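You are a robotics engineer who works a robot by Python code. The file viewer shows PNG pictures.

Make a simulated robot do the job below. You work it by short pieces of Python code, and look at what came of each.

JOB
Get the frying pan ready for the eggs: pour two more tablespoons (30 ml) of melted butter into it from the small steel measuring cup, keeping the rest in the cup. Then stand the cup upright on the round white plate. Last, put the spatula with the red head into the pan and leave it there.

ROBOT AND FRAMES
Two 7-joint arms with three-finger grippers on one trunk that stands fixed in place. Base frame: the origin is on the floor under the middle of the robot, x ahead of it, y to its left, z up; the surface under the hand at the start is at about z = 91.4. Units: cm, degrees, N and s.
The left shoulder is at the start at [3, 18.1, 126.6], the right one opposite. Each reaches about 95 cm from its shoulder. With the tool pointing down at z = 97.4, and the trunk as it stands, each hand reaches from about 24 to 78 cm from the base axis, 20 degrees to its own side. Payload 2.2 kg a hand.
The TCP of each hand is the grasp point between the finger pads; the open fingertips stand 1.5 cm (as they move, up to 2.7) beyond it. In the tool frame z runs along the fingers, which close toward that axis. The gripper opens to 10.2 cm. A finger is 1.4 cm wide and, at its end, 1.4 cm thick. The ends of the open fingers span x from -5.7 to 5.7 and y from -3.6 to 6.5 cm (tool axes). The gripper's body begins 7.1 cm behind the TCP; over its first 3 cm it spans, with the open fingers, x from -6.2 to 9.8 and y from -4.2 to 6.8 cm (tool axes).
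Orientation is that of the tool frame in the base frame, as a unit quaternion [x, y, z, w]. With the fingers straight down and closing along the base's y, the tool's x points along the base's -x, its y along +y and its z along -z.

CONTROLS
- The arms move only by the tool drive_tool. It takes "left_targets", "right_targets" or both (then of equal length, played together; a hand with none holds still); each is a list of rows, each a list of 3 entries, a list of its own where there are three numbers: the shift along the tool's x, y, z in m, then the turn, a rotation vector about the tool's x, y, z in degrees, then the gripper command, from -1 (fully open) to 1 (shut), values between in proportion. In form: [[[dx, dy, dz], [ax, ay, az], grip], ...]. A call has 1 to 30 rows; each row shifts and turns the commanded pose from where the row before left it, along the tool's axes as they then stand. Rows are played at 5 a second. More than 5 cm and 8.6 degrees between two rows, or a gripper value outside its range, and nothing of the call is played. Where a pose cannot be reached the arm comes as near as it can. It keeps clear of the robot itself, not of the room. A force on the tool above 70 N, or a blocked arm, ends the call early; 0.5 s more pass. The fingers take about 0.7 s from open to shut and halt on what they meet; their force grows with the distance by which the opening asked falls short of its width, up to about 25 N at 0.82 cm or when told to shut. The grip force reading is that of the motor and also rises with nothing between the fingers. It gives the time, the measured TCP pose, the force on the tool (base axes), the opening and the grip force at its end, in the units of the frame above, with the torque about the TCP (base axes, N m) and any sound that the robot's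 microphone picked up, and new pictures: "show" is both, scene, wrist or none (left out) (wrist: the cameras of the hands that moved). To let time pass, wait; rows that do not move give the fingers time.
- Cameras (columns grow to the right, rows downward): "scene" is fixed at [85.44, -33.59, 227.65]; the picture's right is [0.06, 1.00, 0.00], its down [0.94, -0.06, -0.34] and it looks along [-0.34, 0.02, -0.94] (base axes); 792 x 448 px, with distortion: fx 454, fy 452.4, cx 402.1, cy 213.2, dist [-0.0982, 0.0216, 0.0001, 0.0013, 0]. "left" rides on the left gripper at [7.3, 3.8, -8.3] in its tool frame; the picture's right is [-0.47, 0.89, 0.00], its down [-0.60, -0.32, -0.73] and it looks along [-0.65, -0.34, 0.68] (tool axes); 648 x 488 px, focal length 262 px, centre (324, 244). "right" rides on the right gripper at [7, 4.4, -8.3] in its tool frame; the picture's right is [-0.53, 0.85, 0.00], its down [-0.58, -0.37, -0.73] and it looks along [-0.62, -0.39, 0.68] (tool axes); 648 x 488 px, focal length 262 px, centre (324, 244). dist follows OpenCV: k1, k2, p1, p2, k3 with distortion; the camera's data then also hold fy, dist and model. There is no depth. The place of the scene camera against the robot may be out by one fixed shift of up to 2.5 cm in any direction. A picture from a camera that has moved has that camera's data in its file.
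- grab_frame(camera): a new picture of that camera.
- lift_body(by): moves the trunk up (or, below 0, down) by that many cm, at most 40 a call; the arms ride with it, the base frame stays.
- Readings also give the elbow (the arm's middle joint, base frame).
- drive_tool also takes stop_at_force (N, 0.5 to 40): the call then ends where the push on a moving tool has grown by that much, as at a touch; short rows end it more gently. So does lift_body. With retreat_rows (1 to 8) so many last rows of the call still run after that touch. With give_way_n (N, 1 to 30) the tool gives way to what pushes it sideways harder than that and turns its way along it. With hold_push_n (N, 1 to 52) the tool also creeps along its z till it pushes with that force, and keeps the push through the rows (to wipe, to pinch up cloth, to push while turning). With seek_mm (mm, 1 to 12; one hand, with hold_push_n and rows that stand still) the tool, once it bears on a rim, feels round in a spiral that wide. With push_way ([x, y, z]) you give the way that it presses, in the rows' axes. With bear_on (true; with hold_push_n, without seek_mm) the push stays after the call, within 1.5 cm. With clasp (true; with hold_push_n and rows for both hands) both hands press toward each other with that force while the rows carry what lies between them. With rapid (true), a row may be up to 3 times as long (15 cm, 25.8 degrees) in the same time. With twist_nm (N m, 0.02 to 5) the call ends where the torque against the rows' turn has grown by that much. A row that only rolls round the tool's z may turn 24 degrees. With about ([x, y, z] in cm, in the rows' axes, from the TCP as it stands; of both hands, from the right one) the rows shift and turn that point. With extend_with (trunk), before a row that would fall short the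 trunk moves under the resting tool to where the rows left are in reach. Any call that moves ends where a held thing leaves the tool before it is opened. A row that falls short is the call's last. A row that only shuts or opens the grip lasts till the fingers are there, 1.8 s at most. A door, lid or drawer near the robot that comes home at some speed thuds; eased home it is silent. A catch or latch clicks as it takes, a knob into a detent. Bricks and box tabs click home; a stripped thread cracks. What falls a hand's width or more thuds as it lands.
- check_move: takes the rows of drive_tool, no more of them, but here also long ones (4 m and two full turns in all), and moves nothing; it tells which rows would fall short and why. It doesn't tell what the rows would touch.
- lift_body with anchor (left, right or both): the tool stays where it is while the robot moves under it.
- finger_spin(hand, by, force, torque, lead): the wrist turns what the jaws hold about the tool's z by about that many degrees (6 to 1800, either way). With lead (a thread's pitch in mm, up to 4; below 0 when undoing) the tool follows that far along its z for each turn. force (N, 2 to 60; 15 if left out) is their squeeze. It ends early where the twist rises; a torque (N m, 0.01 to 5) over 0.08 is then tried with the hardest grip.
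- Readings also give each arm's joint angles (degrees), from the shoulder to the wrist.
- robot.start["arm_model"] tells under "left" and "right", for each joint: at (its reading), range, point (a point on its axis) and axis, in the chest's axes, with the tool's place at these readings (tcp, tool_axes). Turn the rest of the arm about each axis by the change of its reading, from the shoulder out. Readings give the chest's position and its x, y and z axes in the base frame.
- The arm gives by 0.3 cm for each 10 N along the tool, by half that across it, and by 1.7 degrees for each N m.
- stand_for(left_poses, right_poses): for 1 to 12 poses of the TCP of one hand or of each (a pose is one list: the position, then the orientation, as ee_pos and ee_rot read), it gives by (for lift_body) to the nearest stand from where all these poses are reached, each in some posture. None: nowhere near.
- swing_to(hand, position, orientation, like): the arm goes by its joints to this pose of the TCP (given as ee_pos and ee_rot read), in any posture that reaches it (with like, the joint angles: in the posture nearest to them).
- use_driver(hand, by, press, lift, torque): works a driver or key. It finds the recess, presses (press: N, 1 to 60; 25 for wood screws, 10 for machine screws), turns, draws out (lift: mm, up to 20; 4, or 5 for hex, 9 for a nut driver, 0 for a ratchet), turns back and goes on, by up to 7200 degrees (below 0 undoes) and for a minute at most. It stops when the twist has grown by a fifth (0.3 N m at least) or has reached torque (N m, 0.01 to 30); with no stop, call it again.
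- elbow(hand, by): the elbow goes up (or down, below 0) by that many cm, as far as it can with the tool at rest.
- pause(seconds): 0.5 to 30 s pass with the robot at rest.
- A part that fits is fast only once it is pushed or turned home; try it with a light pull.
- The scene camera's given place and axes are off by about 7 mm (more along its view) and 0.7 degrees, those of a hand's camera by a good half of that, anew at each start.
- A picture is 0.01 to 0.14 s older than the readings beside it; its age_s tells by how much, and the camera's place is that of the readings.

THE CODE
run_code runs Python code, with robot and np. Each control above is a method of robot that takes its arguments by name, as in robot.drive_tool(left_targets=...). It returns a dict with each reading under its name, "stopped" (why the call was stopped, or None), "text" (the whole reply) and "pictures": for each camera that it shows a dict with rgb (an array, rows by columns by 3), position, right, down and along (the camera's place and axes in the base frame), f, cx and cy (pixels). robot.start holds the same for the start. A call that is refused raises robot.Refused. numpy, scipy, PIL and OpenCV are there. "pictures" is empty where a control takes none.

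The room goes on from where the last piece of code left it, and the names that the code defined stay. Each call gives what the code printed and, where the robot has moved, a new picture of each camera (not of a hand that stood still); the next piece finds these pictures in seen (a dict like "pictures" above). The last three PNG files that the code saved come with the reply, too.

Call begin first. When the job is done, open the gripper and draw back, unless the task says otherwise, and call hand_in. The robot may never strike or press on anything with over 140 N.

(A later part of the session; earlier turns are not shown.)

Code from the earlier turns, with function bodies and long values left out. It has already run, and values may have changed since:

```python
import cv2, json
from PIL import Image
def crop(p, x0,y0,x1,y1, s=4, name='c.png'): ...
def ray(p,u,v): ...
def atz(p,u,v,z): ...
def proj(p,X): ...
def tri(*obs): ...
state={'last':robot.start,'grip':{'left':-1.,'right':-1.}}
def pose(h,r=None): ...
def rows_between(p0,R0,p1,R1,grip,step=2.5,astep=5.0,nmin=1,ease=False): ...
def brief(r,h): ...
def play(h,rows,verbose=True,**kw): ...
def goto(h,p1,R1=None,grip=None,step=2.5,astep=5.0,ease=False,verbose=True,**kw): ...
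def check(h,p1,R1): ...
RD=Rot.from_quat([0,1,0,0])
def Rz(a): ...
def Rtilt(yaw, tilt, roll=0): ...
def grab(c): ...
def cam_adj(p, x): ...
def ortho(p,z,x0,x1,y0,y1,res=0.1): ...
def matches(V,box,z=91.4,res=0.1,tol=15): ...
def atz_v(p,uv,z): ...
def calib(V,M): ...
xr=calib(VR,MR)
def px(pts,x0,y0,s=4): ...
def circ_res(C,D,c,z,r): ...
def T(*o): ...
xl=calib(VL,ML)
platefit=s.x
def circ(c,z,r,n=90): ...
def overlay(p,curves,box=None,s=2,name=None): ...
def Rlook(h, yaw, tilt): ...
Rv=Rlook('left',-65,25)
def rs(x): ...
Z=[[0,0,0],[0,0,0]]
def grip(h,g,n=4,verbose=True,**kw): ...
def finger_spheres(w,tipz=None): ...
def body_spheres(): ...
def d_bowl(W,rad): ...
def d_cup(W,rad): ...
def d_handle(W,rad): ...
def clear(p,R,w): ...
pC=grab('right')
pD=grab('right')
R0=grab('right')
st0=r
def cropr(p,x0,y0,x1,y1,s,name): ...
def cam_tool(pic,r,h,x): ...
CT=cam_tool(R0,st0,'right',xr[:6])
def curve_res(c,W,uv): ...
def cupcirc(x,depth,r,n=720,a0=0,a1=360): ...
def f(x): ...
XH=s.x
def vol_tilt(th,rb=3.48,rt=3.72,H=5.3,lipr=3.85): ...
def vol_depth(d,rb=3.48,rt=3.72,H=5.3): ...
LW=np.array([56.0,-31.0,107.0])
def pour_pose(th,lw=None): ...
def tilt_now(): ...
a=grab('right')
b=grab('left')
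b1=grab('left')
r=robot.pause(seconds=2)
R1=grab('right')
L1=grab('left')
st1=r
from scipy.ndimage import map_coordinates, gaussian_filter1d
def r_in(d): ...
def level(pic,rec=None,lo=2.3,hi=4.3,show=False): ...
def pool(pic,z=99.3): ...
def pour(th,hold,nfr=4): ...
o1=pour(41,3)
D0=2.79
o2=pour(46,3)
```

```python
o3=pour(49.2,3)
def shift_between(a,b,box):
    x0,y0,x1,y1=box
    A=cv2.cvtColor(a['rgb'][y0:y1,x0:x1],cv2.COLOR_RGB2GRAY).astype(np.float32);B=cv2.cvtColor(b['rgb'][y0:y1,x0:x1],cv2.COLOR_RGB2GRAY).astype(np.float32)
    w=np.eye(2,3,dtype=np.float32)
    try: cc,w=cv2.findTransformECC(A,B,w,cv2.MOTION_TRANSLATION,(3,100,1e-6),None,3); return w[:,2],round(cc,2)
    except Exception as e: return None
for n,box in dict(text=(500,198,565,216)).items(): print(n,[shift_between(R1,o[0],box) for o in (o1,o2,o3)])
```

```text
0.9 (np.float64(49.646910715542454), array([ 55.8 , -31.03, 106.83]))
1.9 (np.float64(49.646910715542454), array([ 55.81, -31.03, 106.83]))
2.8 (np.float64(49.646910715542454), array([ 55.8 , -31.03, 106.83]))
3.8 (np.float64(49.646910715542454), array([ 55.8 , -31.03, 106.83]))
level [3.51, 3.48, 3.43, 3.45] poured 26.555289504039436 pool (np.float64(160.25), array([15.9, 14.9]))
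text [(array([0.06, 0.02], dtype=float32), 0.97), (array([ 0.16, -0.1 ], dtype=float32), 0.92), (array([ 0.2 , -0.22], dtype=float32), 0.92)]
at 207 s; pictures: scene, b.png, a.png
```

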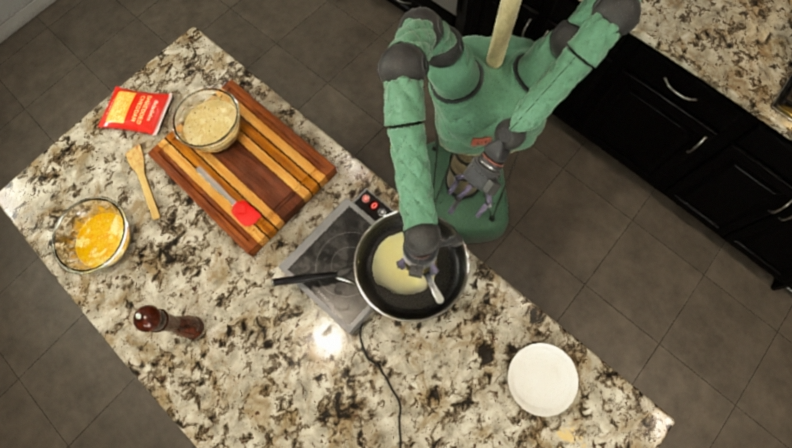

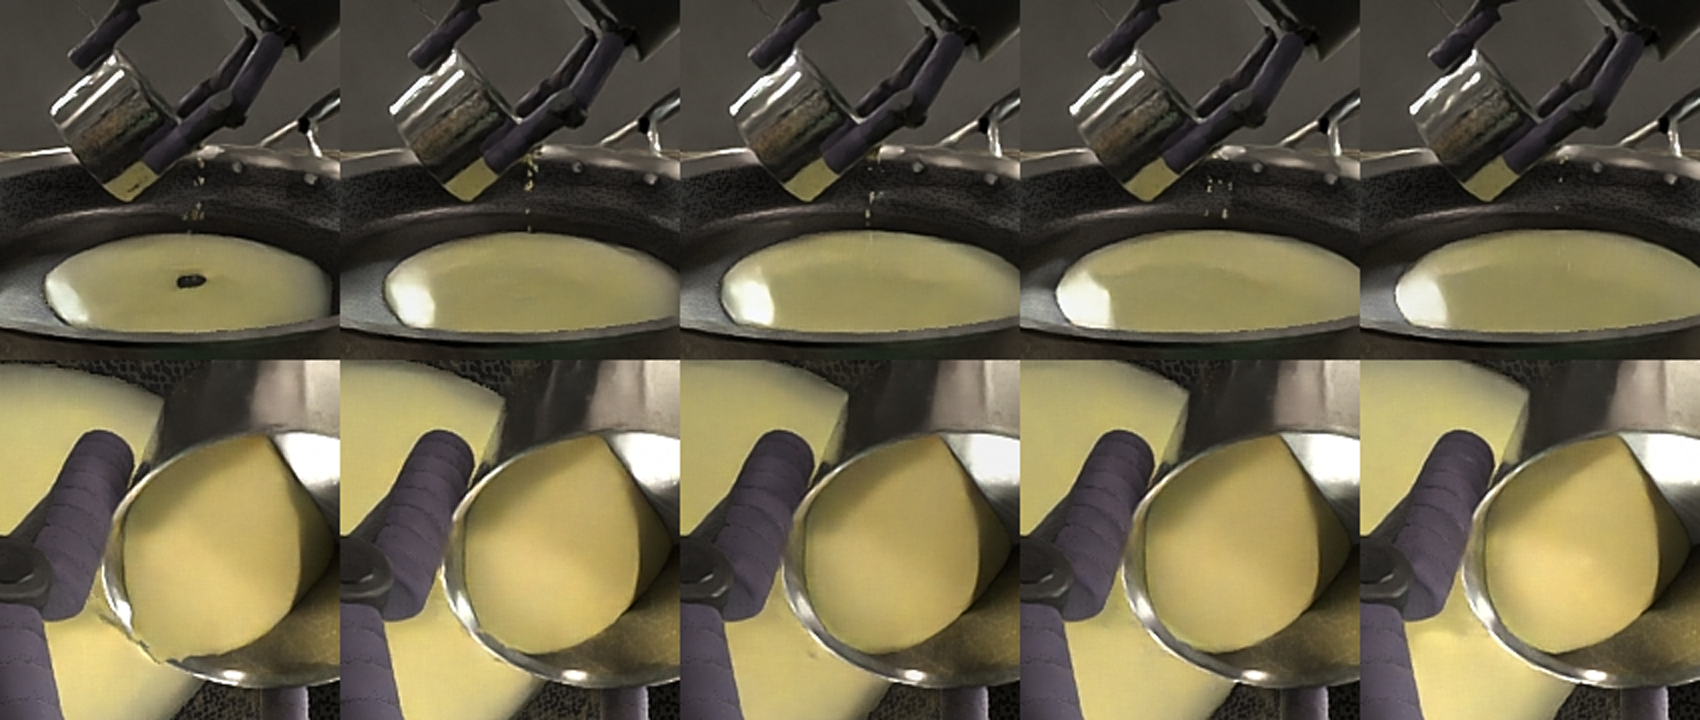

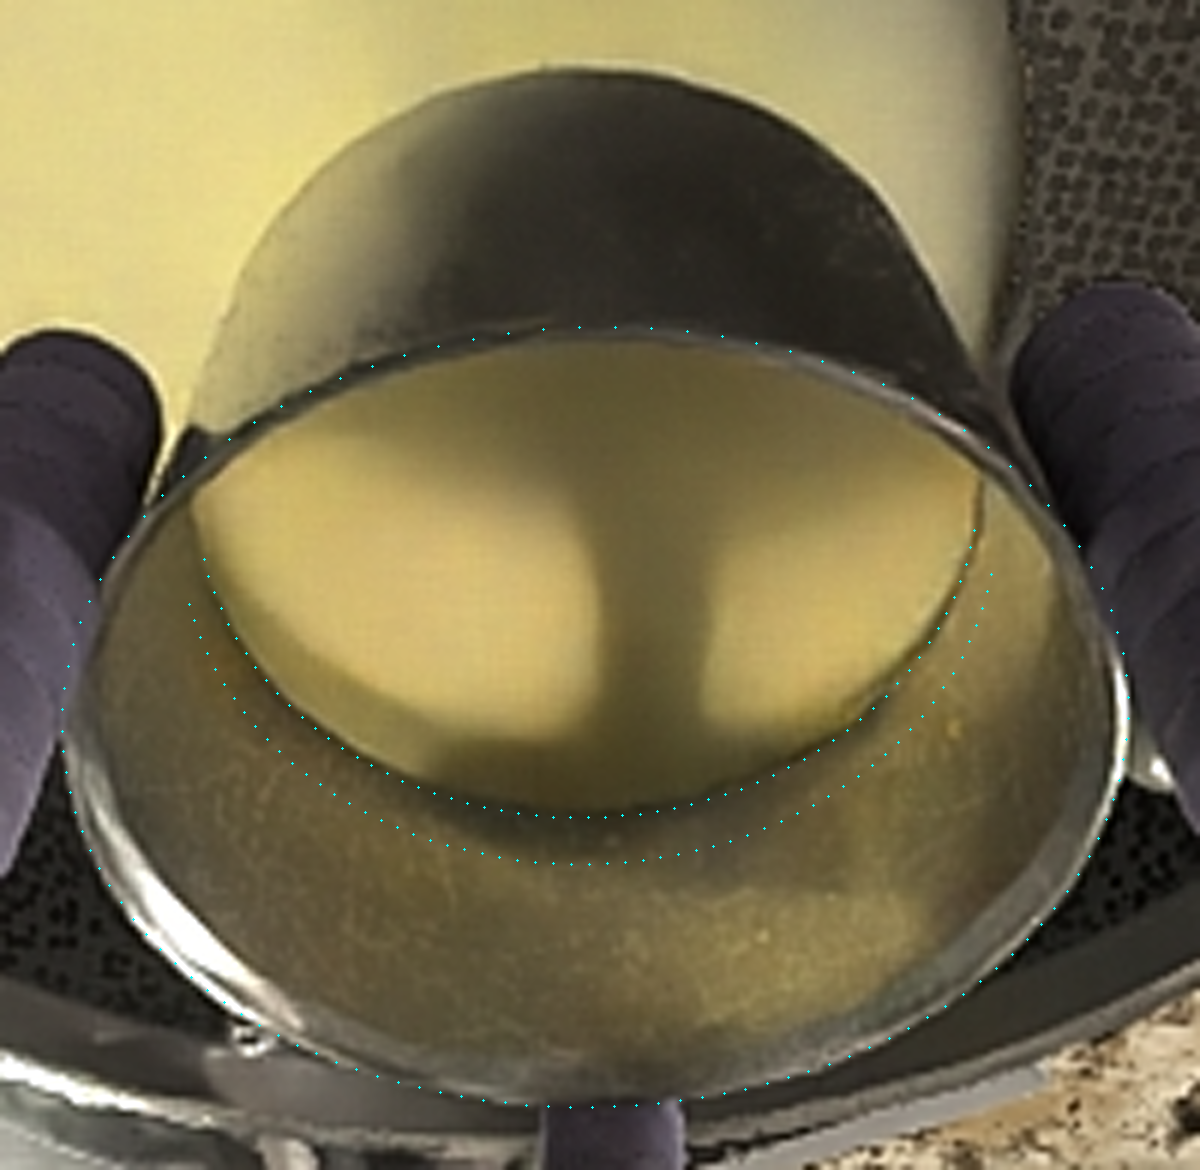

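```python
def avg_level(n=5):
    o=[]
    for k in range(n):
        r=robot.pause(seconds=0.7); state['last']=r; pic=grab('right'); o.append(level(pic,r))
    return np.array(o),pic
o,pic=avg_level(); print(o,o.mean(0))
print('start',level(R0,st0),level(R1,st1),level(pD),level(pC))
def pool_img(pic):
    c=cam_adj(pic,xl[:6]); im,m=ortho(c,99.3,42,74,-46,-14,0.07); return im
Image.fromarray(np.hstack([pool_img(L1),pool_img(o2[1]),pool_img(grab('left'))])).save('a.png')
```

```text
[[3.53 3.49 3.44 3.47]
 [3.52 3.46 3.45 3.47]
 [3.5  3.44 3.43 3.45]
 [3.49 3.47 3.44 3.46]
 [3.5  3.46 3.43 3.46]] [3.51 3.46 3.44 3.46]
start [2.8, 2.77, 2.78, 2.78] [2.81, 2.79, 2.77, 2.8] [2.83, 2.82, 2.77, 2.81] [2.89, 2.81, 2.78, 2.79]
at 211 s; pictures: scene, a.png
```

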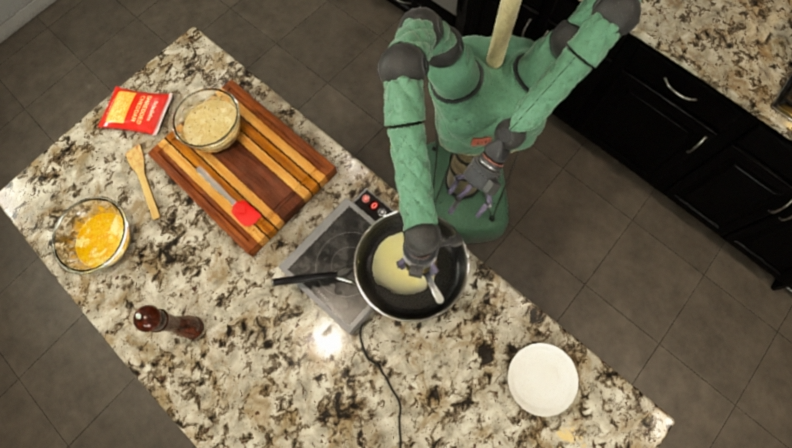

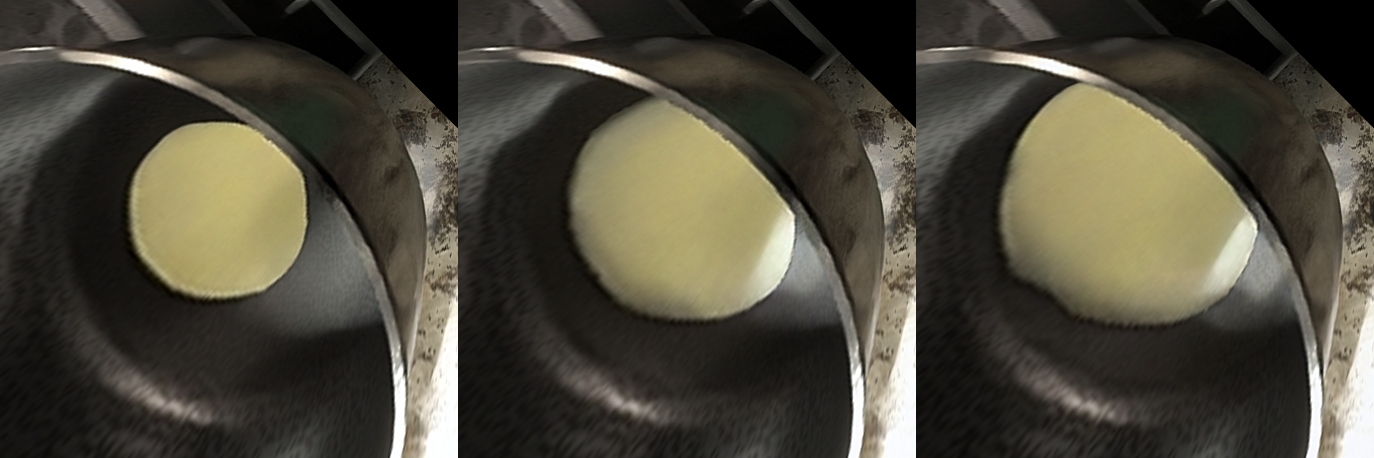

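```python
o4=pour(50.0,3)
o,pic=avg_level(4); print(o.mean(0), vol_depth(2.795)-vol_depth(o[:,:3].mean()))
```

```text
1.0 (np.float64(49.97715743154579), array([ 55.89, -31.01, 107.06]))
2.0 (np.float64(49.97715743154579), array([ 55.89, -31.01, 107.06]))
2.9 (np.float64(49.97715743154579), array([ 55.89, -31.01, 107.06]))
3.9 (np.float64(49.97715743154579), array([ 55.89, -31.01, 107.06]))
level [3.61, 3.59, 3.55, 3.59] poured 32.131322289943554 pool (np.float64(161.6), array([16.4, 14.6]))
[3.61 3.58 3.54 3.59] 31.43142325191083
at 236 s; pictures: scene, b.png, a.png
```

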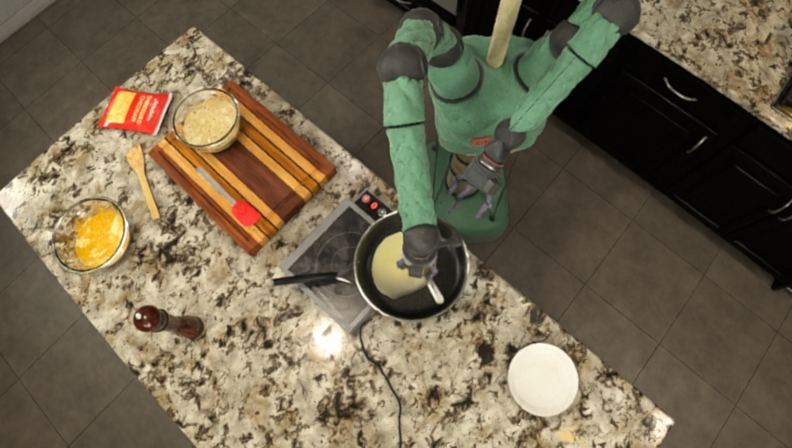

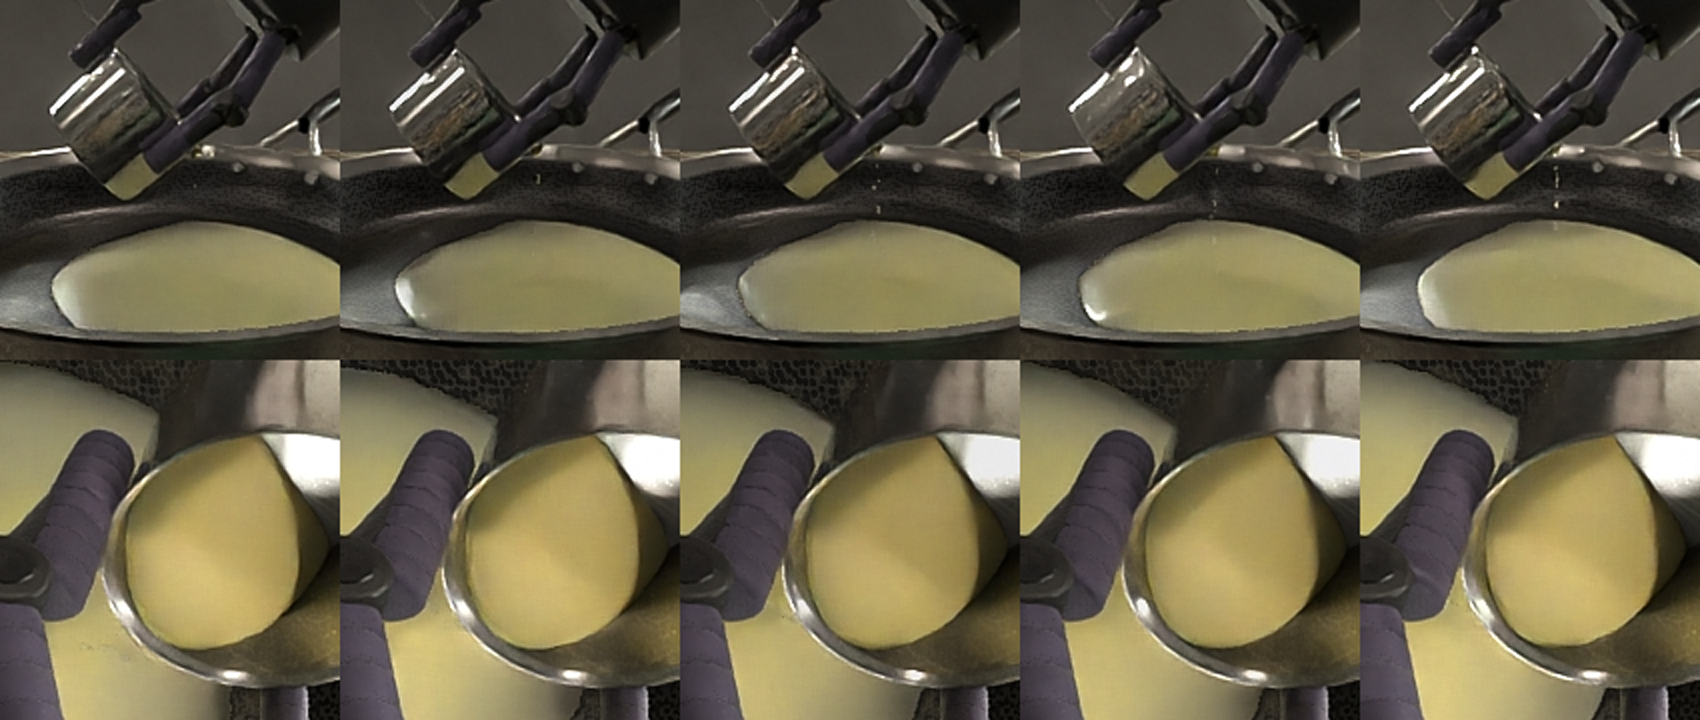

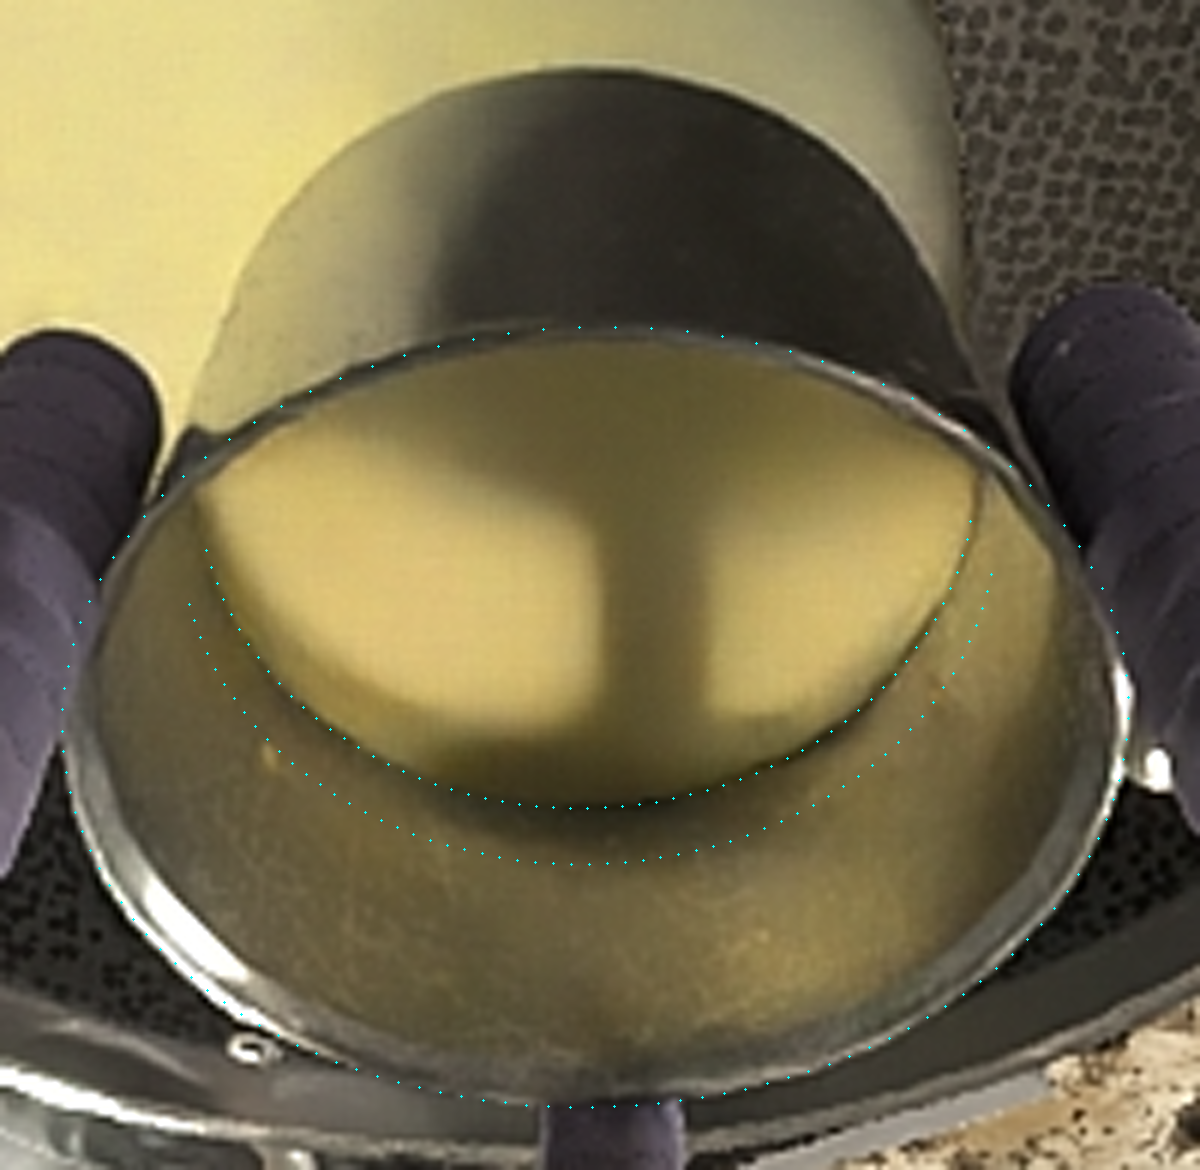

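```python
r=goto('left',[48,4,118],Rv)
r=goto('left',[62,14,118],Rtilt(-8,10,0))
print(r['left_joint angles'])
hd=np.radians(-8.4); u=np.array([np.cos(hd),np.sin(hd),0])
for tilt in (20,25,30,35):
    for d in (8.5,10.5):
        p=np.array([*platefit[:2],98.3])-d*u
        out=[robot.stand_for(left_poses=[list(map(float,p))+list(map(float,Rtilt(-8.4,tilt,roll).as_quat()))])['by'] for roll in (0,120)]
        print(tilt,d,out,check('left',p,Rtilt(-8.4,tilt,0)).replace('\n',' | ')[:300])
```

```text
left t 241.1 pos [48.12, 3.67, 117.92] rot [0.315, 0.924, -0.155, 0.153] F [0.3, -0.3, 0.3] T [-0.02, 0.01, 0.0] w 9.97 gf 0.0 J [-13.0, 22.1, -3.2, 121.8, 0.8, 28.2, -27.2] stop None
left t 243.1 pos [61.97, 14.4, 118.07] rot [0.067, 0.994, -0.006, 0.085] F [-0.7, -0.2, 0.2] T [0.02, 0.0, 0.0] w 9.97 gf 0.1 J [-8.1, 38.5, -7.5, 93.4, -25.6, 50.9, 14.0] stop None
[-8.1, 38.5, -7.5, 93.4, -25.6, 50.9, 14.0]
20 8.5 [None, None] every row is in reach
20 10.5 [None, None] every row is in reach
25 8.5 [None, None] every row is in reach
25 10.5 [0.0, -10.0] every row is in reach
30 8.5 [-10.0, -10.0] every row is in reach
30 10.5 [0.0, 0.0] every row is in reach
35 8.5 [-10.0, -10.0] every row is in reach
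35 10.5 [-10.0, -10.0] every row is in reach
at 243 s; pictures: scene, left
```

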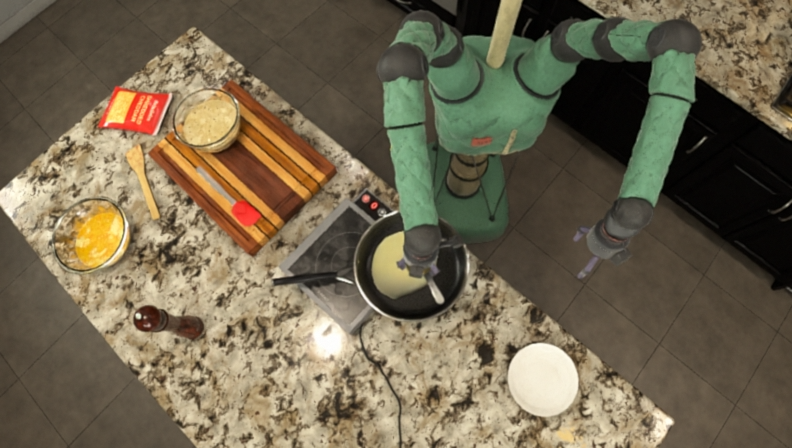

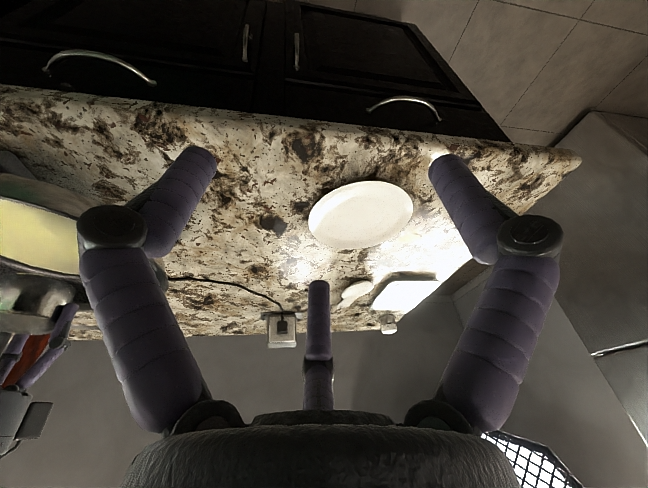

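```python
print(check('right',[88,4.5,99],Rz(60)*RD))
for tilt in (0,10,15):
    p=np.array([*platefit[:2],98.3])-8.5*u
    print(tilt,check('left',p,Rtilt(-8.4,tilt,0)).replace('\n',' | ')[:400])
Rh=Rtilt(-8.4,28,120)
r=goto('left',[70,8,112],Rh,astep=8)
r=goto('left',np.array([*platefit[:2],106])-9*u,Rh,step=2); print(r['chest position'],r['left_elbow'])
LP=grab('left'); c=cam_adj(LP,xl[:6])
overlay(c,[circ(platefit,platefit[2],platefit[3]),circ(platefit,92.0,6.0,40)],None,2,'a.png');
```

```text
right hand would fall short: row 4, 5, 6 (row 4: the arm is stretched; short by 4.5 cm and 11.0 degrees; no clear posture reaches the last pose from here; with extend_with the robot looks for a place from which the rows are in reach)
0 left hand would fall short: row 3 (row 3: the arm is stretched; short by 8.8 cm and 3.0 degrees; no clear posture reaches the last pose from here; with extend_with the robot looks for a place from which the rows are in reach)
10 left hand would fall short: row 3 (row 3: the arm is stretched; short by 4.9 cm and 0.0 degrees; no clear posture reaches the last pose from here; it does with the tool turned by [-5.0, -30.0, 0.0] degrees about the base axes; with extend_with the robot looks for a place from which the rows are in reach)
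15 left hand would fall short: row 3 (row 3: the arm is stretched; short by 2.6 cm and 0.0 degrees; no clear posture reaches the last pose from here; it does with the tool turned by [-5.0, -30.0, 0.0] degrees about the base axes; with extend_with the robot looks for a place from which the rows are in reach)
left t 247.2 pos [70.12, 7.78, 111.78] rot [0.875, 0.419, 0.201, 0.137] F [0.3, 0.2, 0.3] T [0.0, -0.02, -0.05] w 9.97 gf 0.2 J [-10.1, 46.7, -3.0, 90.6, -44.8, 26.4, -86.4] stop None
left t 249.9 pos [81.94, 6.52, 106.09] rot [0.874, 0.424, 0.199, 0.134] F [-0.6, 0.0, -0.1] T [-0.03, -0.04, -0.02] w 9.97 gf 0.1 J [-7.8, 72.9, -9.0, 55.3, -29.4, 37.8, -105.6] stop None
[0.62, -0.03, 126.54] [38.76, 16.74, 138.15]
at 250 s; pictures: scene, left, a.png
```

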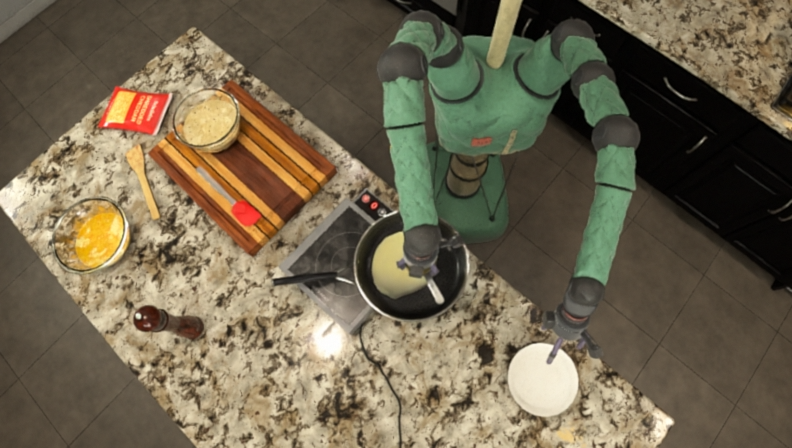

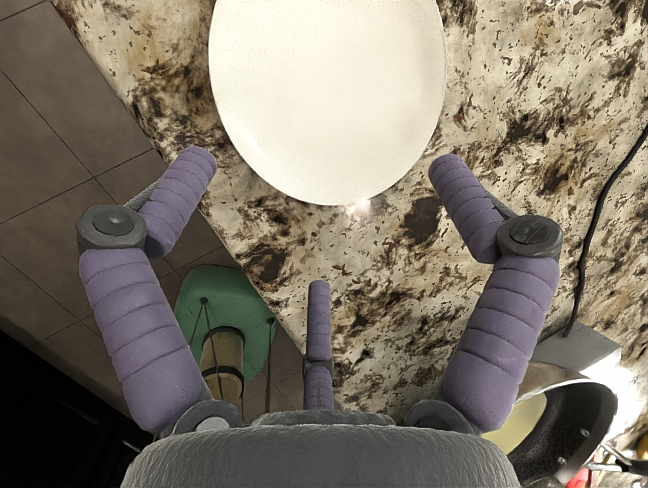

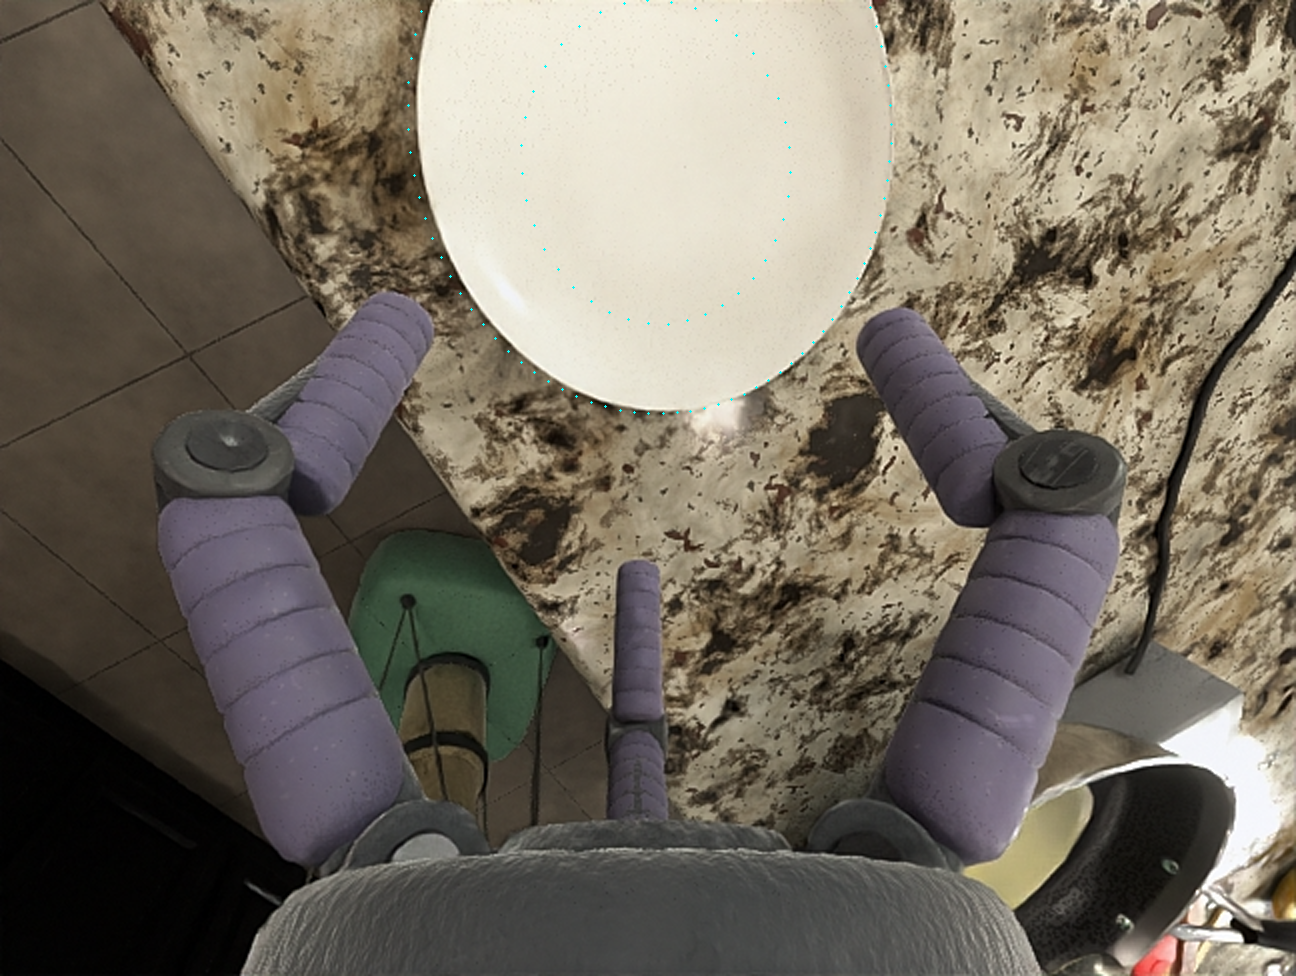

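```python
Rh=Rtilt(-12,25,60)
r=goto('left',[72,14,116],Rh,astep=8)
r=goto('left',[52,26,116],Rh)
Rs=Rz(100)*RD; PS=np.array([70.2,-2.6,96.6])
r=goto('right',[58,-28,116],Rz(-10)*RD,step=2,astep=6,ease=True)
r=goto('right',[60,-24,116],Rz(60)*RD,step=2,astep=7,ease=True)
print(check('right',PS,Rs))
r=goto('right',[69,-3.5,115],Rs,step=2,astep=6,ease=True)
```

```text
left t 252.5 pos [71.94, 14.16, 115.98] rot [0.574, 0.789, 0.086, 0.2] F [0.6, -0.2, -0.4] T [-0.01, 0.01, 0.02] w 9.97 gf 0.2 J [-5.1, 44.8, -4.5, 83.5, -26.8, 35.0, -52.1] stop None
left t 255.1 pos [51.84, 25.79, 115.87] rot [0.575, 0.789, 0.089, 0.197] F [0.5, -0.5, 0.2] T [0.01, -0.03, -0.01] w 9.97 gf 0.0 J [8.2, 12.7, 2.7, 120.9, -30.5, 19.4, -58.0] stop None
right t 258.0 pos [58.0, -28.1, 115.93] rot [0.088, 0.996, 0.0, -0.001] F [0.3, 0.4, -0.8] T [-0.02, 0.0, 0.02] w 7.48 gf 24.5 J [5.4, 24.2, 17.0, 78.1, -22.9, 60.8, 16.1] stop None
right t 262.3 pos [60.05, -24.11, 115.99] rot [-0.501, 0.866, 0.002, 0.001] F [-0.3, -0.1, -1.1] T [-0.03, 0.01, 0.0] w 7.48 gf 24.1 J [1.4, 28.7, 14.5, 76.2, -22.7, 61.9, -50.5] stop None
every row is in reach
right t 267.5 pos [68.92, -3.48, 115.13] rot [0.766, -0.643, 0.001, 0.002] F [-1.0, -0.6, -0.7] T [-0.01, -0.01, 0.0] w 7.48 gf 23.8 J [-15.1, 57.8, 5.5, 48.0, -20.2, 74.9, -78.4] stop None
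at 268 s; pictures: scene, right, left
```

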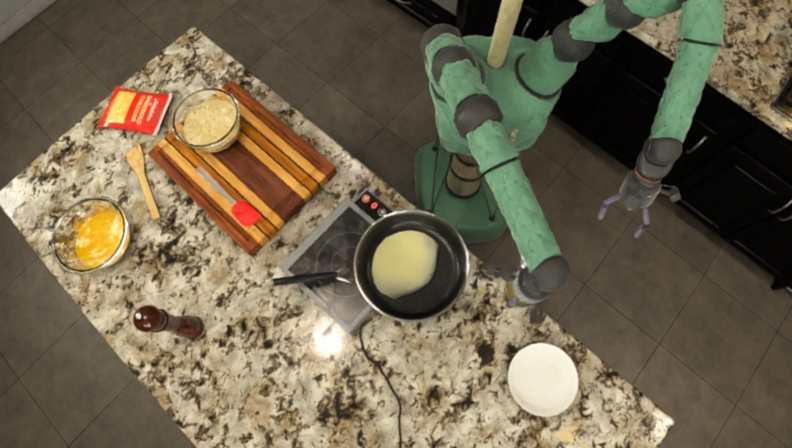

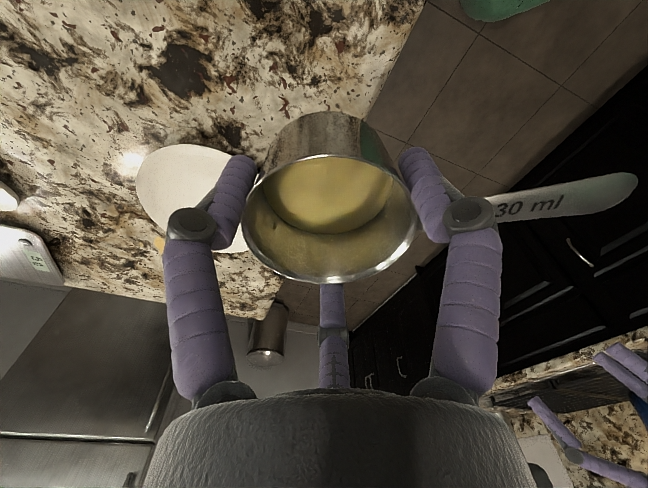

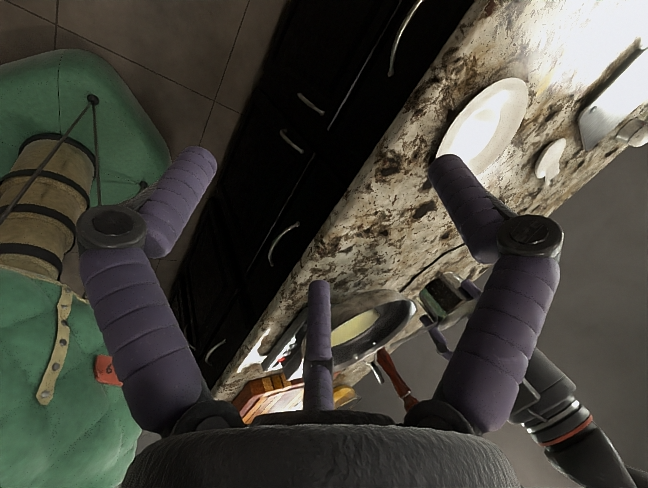

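```python
PS=np.array([70.3,-3.0,96.5])
r=goto('right',[*PS[:2],106],Rs,step=2,ease=True)
r=goto('right',[*PS[:2],98.6],Rs,step=0.5,stop_at_force=4)
c=cam_adj(grab('right'),xr[:6])
overlay(c,[circ(PS,91.4,3.5,60),circ(PS,91.4,6,60)],(120,20,560,360),3,'a.png');
```

```text
right t 269.7 pos [70.35, -3.08, 105.9] rot [0.765, -0.644, 0.001, -0.003] F [-0.1, -0.1, -0.1] T [-0.01, -0.05, 0.0] w 7.48 gf 24.2 J [-12.5, 65.0, 7.5, 45.2, -21.1, 67.6, -78.5] stop None
right t 273.3 pos [70.28, -2.84, 98.61] rot [0.768, -0.64, 0.0, -0.002] F [0.2, 0.5, -0.8] T [0.0, -0.01, 0.0] w 7.48 gf 23.5 J [-10.6, 70.9, 8.9, 42.8, -22.2, 62.6, -78.6] stop None
at 273 s; pictures: scene, right, a.png
```

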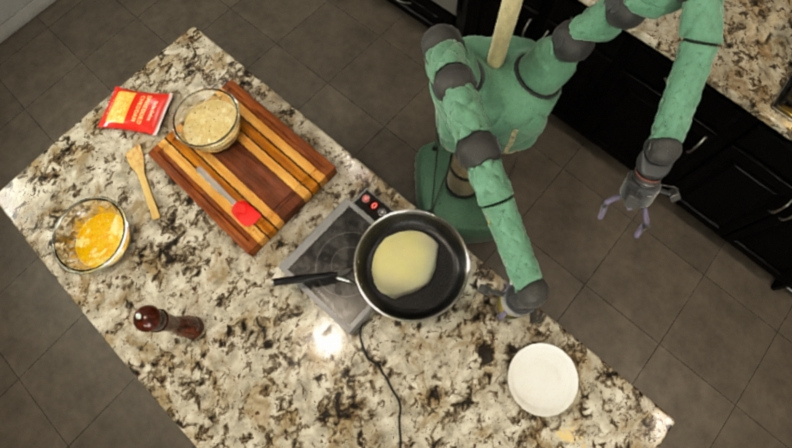

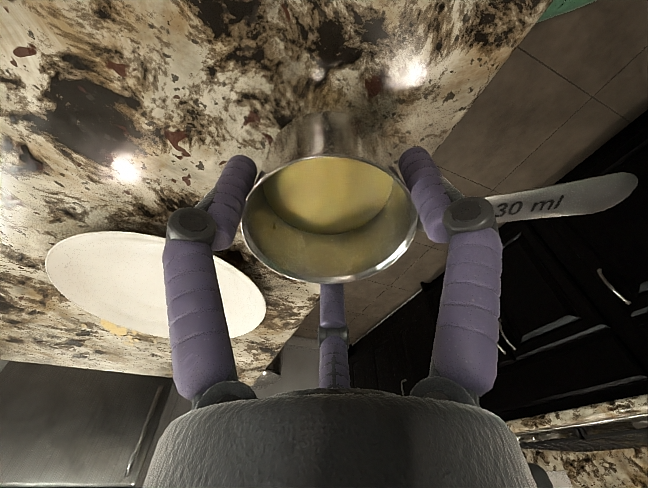

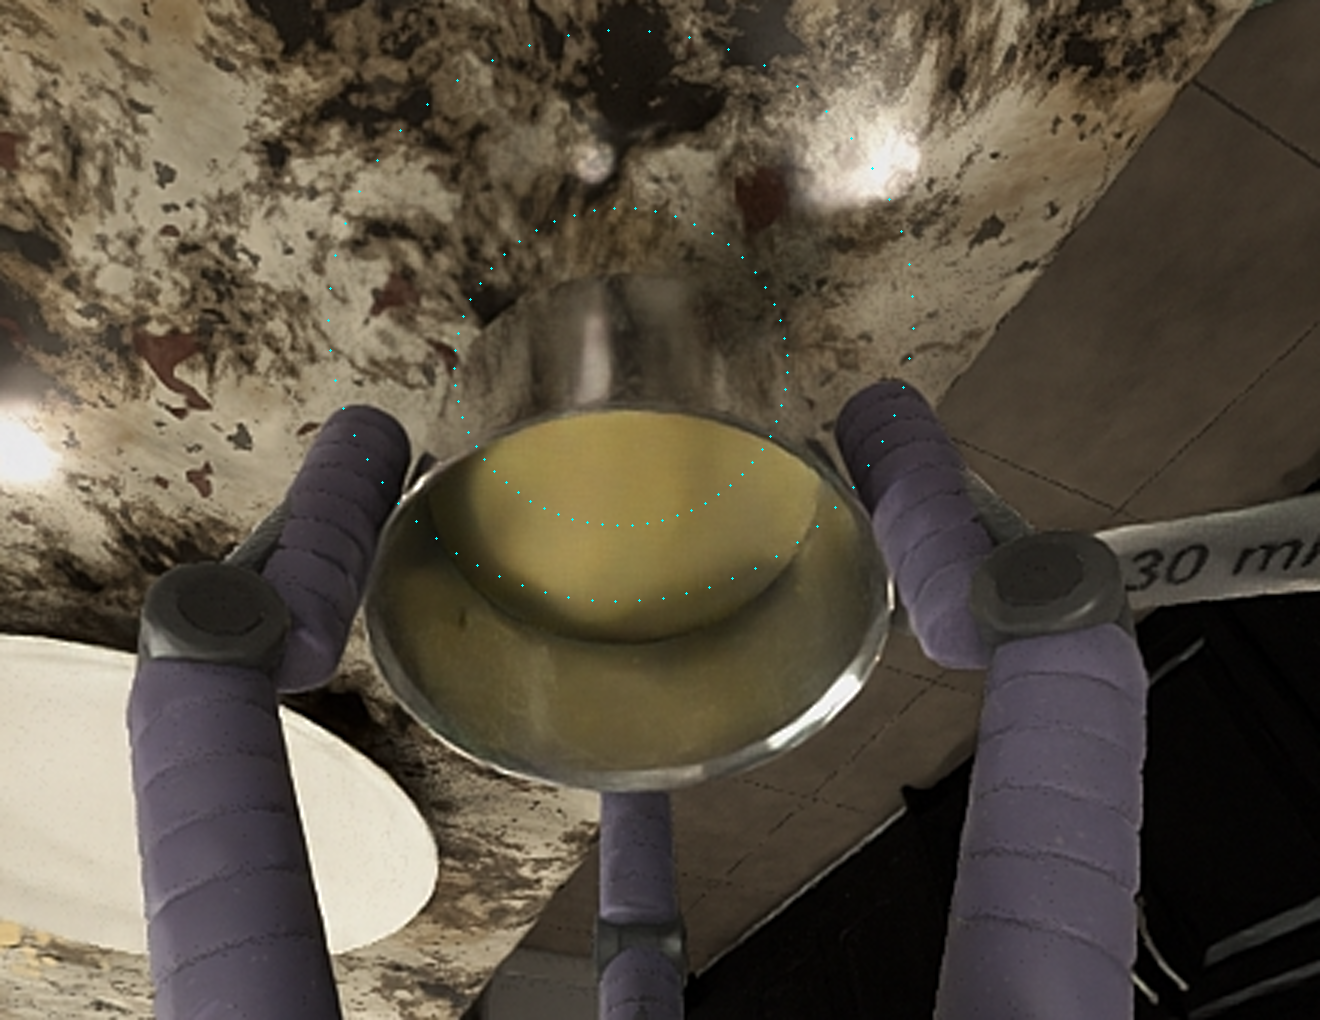

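```python
r=goto('right',[70.8,-3.6,97.6],Rs,step=0.4)
g=state['grip']['right']
r=play('right',[[[0,0,0.001],[0,0,0],g]]*20,stop_at_force=2.5)
r=robot.pause(seconds=1); state['last']=r; print(r['right_ee_pos'],r['right_mean force'])
```

```text
right t 274.4 pos [70.85, -3.58, 97.66] rot [0.765, -0.644, -0.003, 0.001] F [0.2, 0.6, -1.5] T [0.02, -0.01, -0.02] w 7.48 gf 23.5 J [-9.6, 73.6, 7.6, 40.3, -21.9, 63.9, -79.6] stop None
right t 278.1 pos [70.85, -3.73, 96.4] rot [0.765, -0.644, -0.002, -0.001] F [0.3, 0.1, -0.2] T [0.01, -0.04, 0.02] w 7.48 gf 23.9 J [-9.2, 74.5, 7.8, 39.9, -22.1, 62.8, -79.6] stop stopped in row 16 (right hand): the force on the tool changed by as much as was asked; the commanded pose now lies on the row's line, as far along as the tool got
[70.8, -3.68, 96.43] [0.22, -0.2, -0.25]
at 279 s; pictures: scene, right
```

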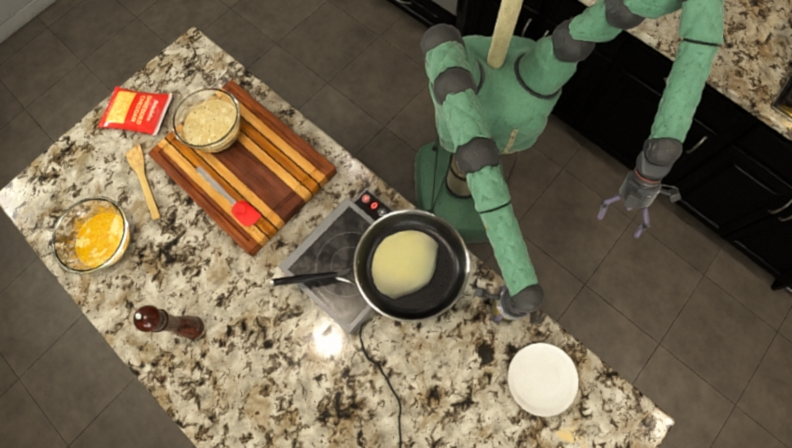

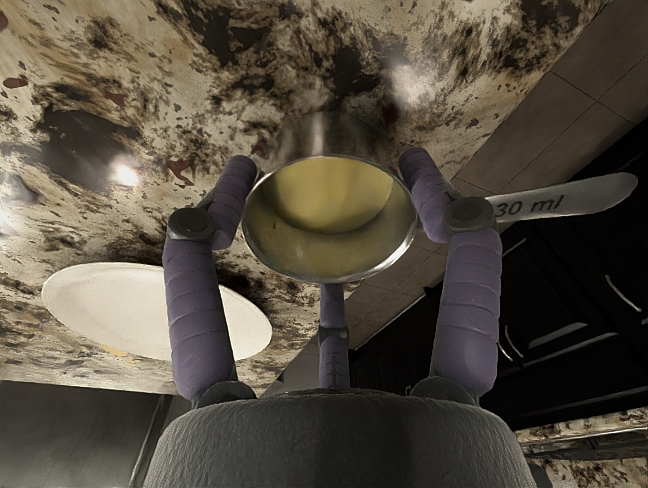

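```python
r=play('right',[Z+[float(g)] for g in (-0.45,-0.52,-0.58,-0.66,-0.75,-0.85,-0.95,-0.95,-0.95)])
pE=cam_adj(grab('right'),xr[:6]); stE=r
r=play('right',[[[0,0,-0.005],[0,0,0],-0.95]]*12,stop_at_force=3)
pF=cam_adj(grab('right'),xr[:6])
r=goto('right',[68,-5,114],Rs)
pG=cam_adj(grab('right'),xr[:6])
crop(pF,160,40,560,300,3,'a.png'); crop(pE,200,80,648,320,3,'b.png')
```

```text
right t 281.8 pos [70.86, -3.73, 96.38] rot [0.765, -0.644, -0.002, 0.002] F [0.0, -0.8, 1.2] T [-0.03, 0.0, 0.0] w 9.74 gf 0.1 J [-9.3, 74.7, 7.8, 39.7, -22.4, 63.0, -79.4] stop None
right t 284.7 pos [70.84, -3.7, 102.25] rot [0.765, -0.644, -0.002, 0.002] F [0.2, -0.2, -0.4] T [0.03, 0.01, -0.02] w 9.74 gf 0.0 J [-11.1, 69.5, 7.1, 42.1, -21.6, 66.8, -79.3] stop None
right t 286.1 pos [67.94, -4.85, 114.03] rot [0.765, -0.644, 0.001, 0.0] F [0.1, -0.5, 0.5] T [0.01, -0.03, 0.02] w 9.74 gf 0.1 J [-13.9, 53.9, 8.3, 52.5, -20.7, 71.2, -78.3] stop None
at 286 s; pictures: scene, right, a.png, b.png
```

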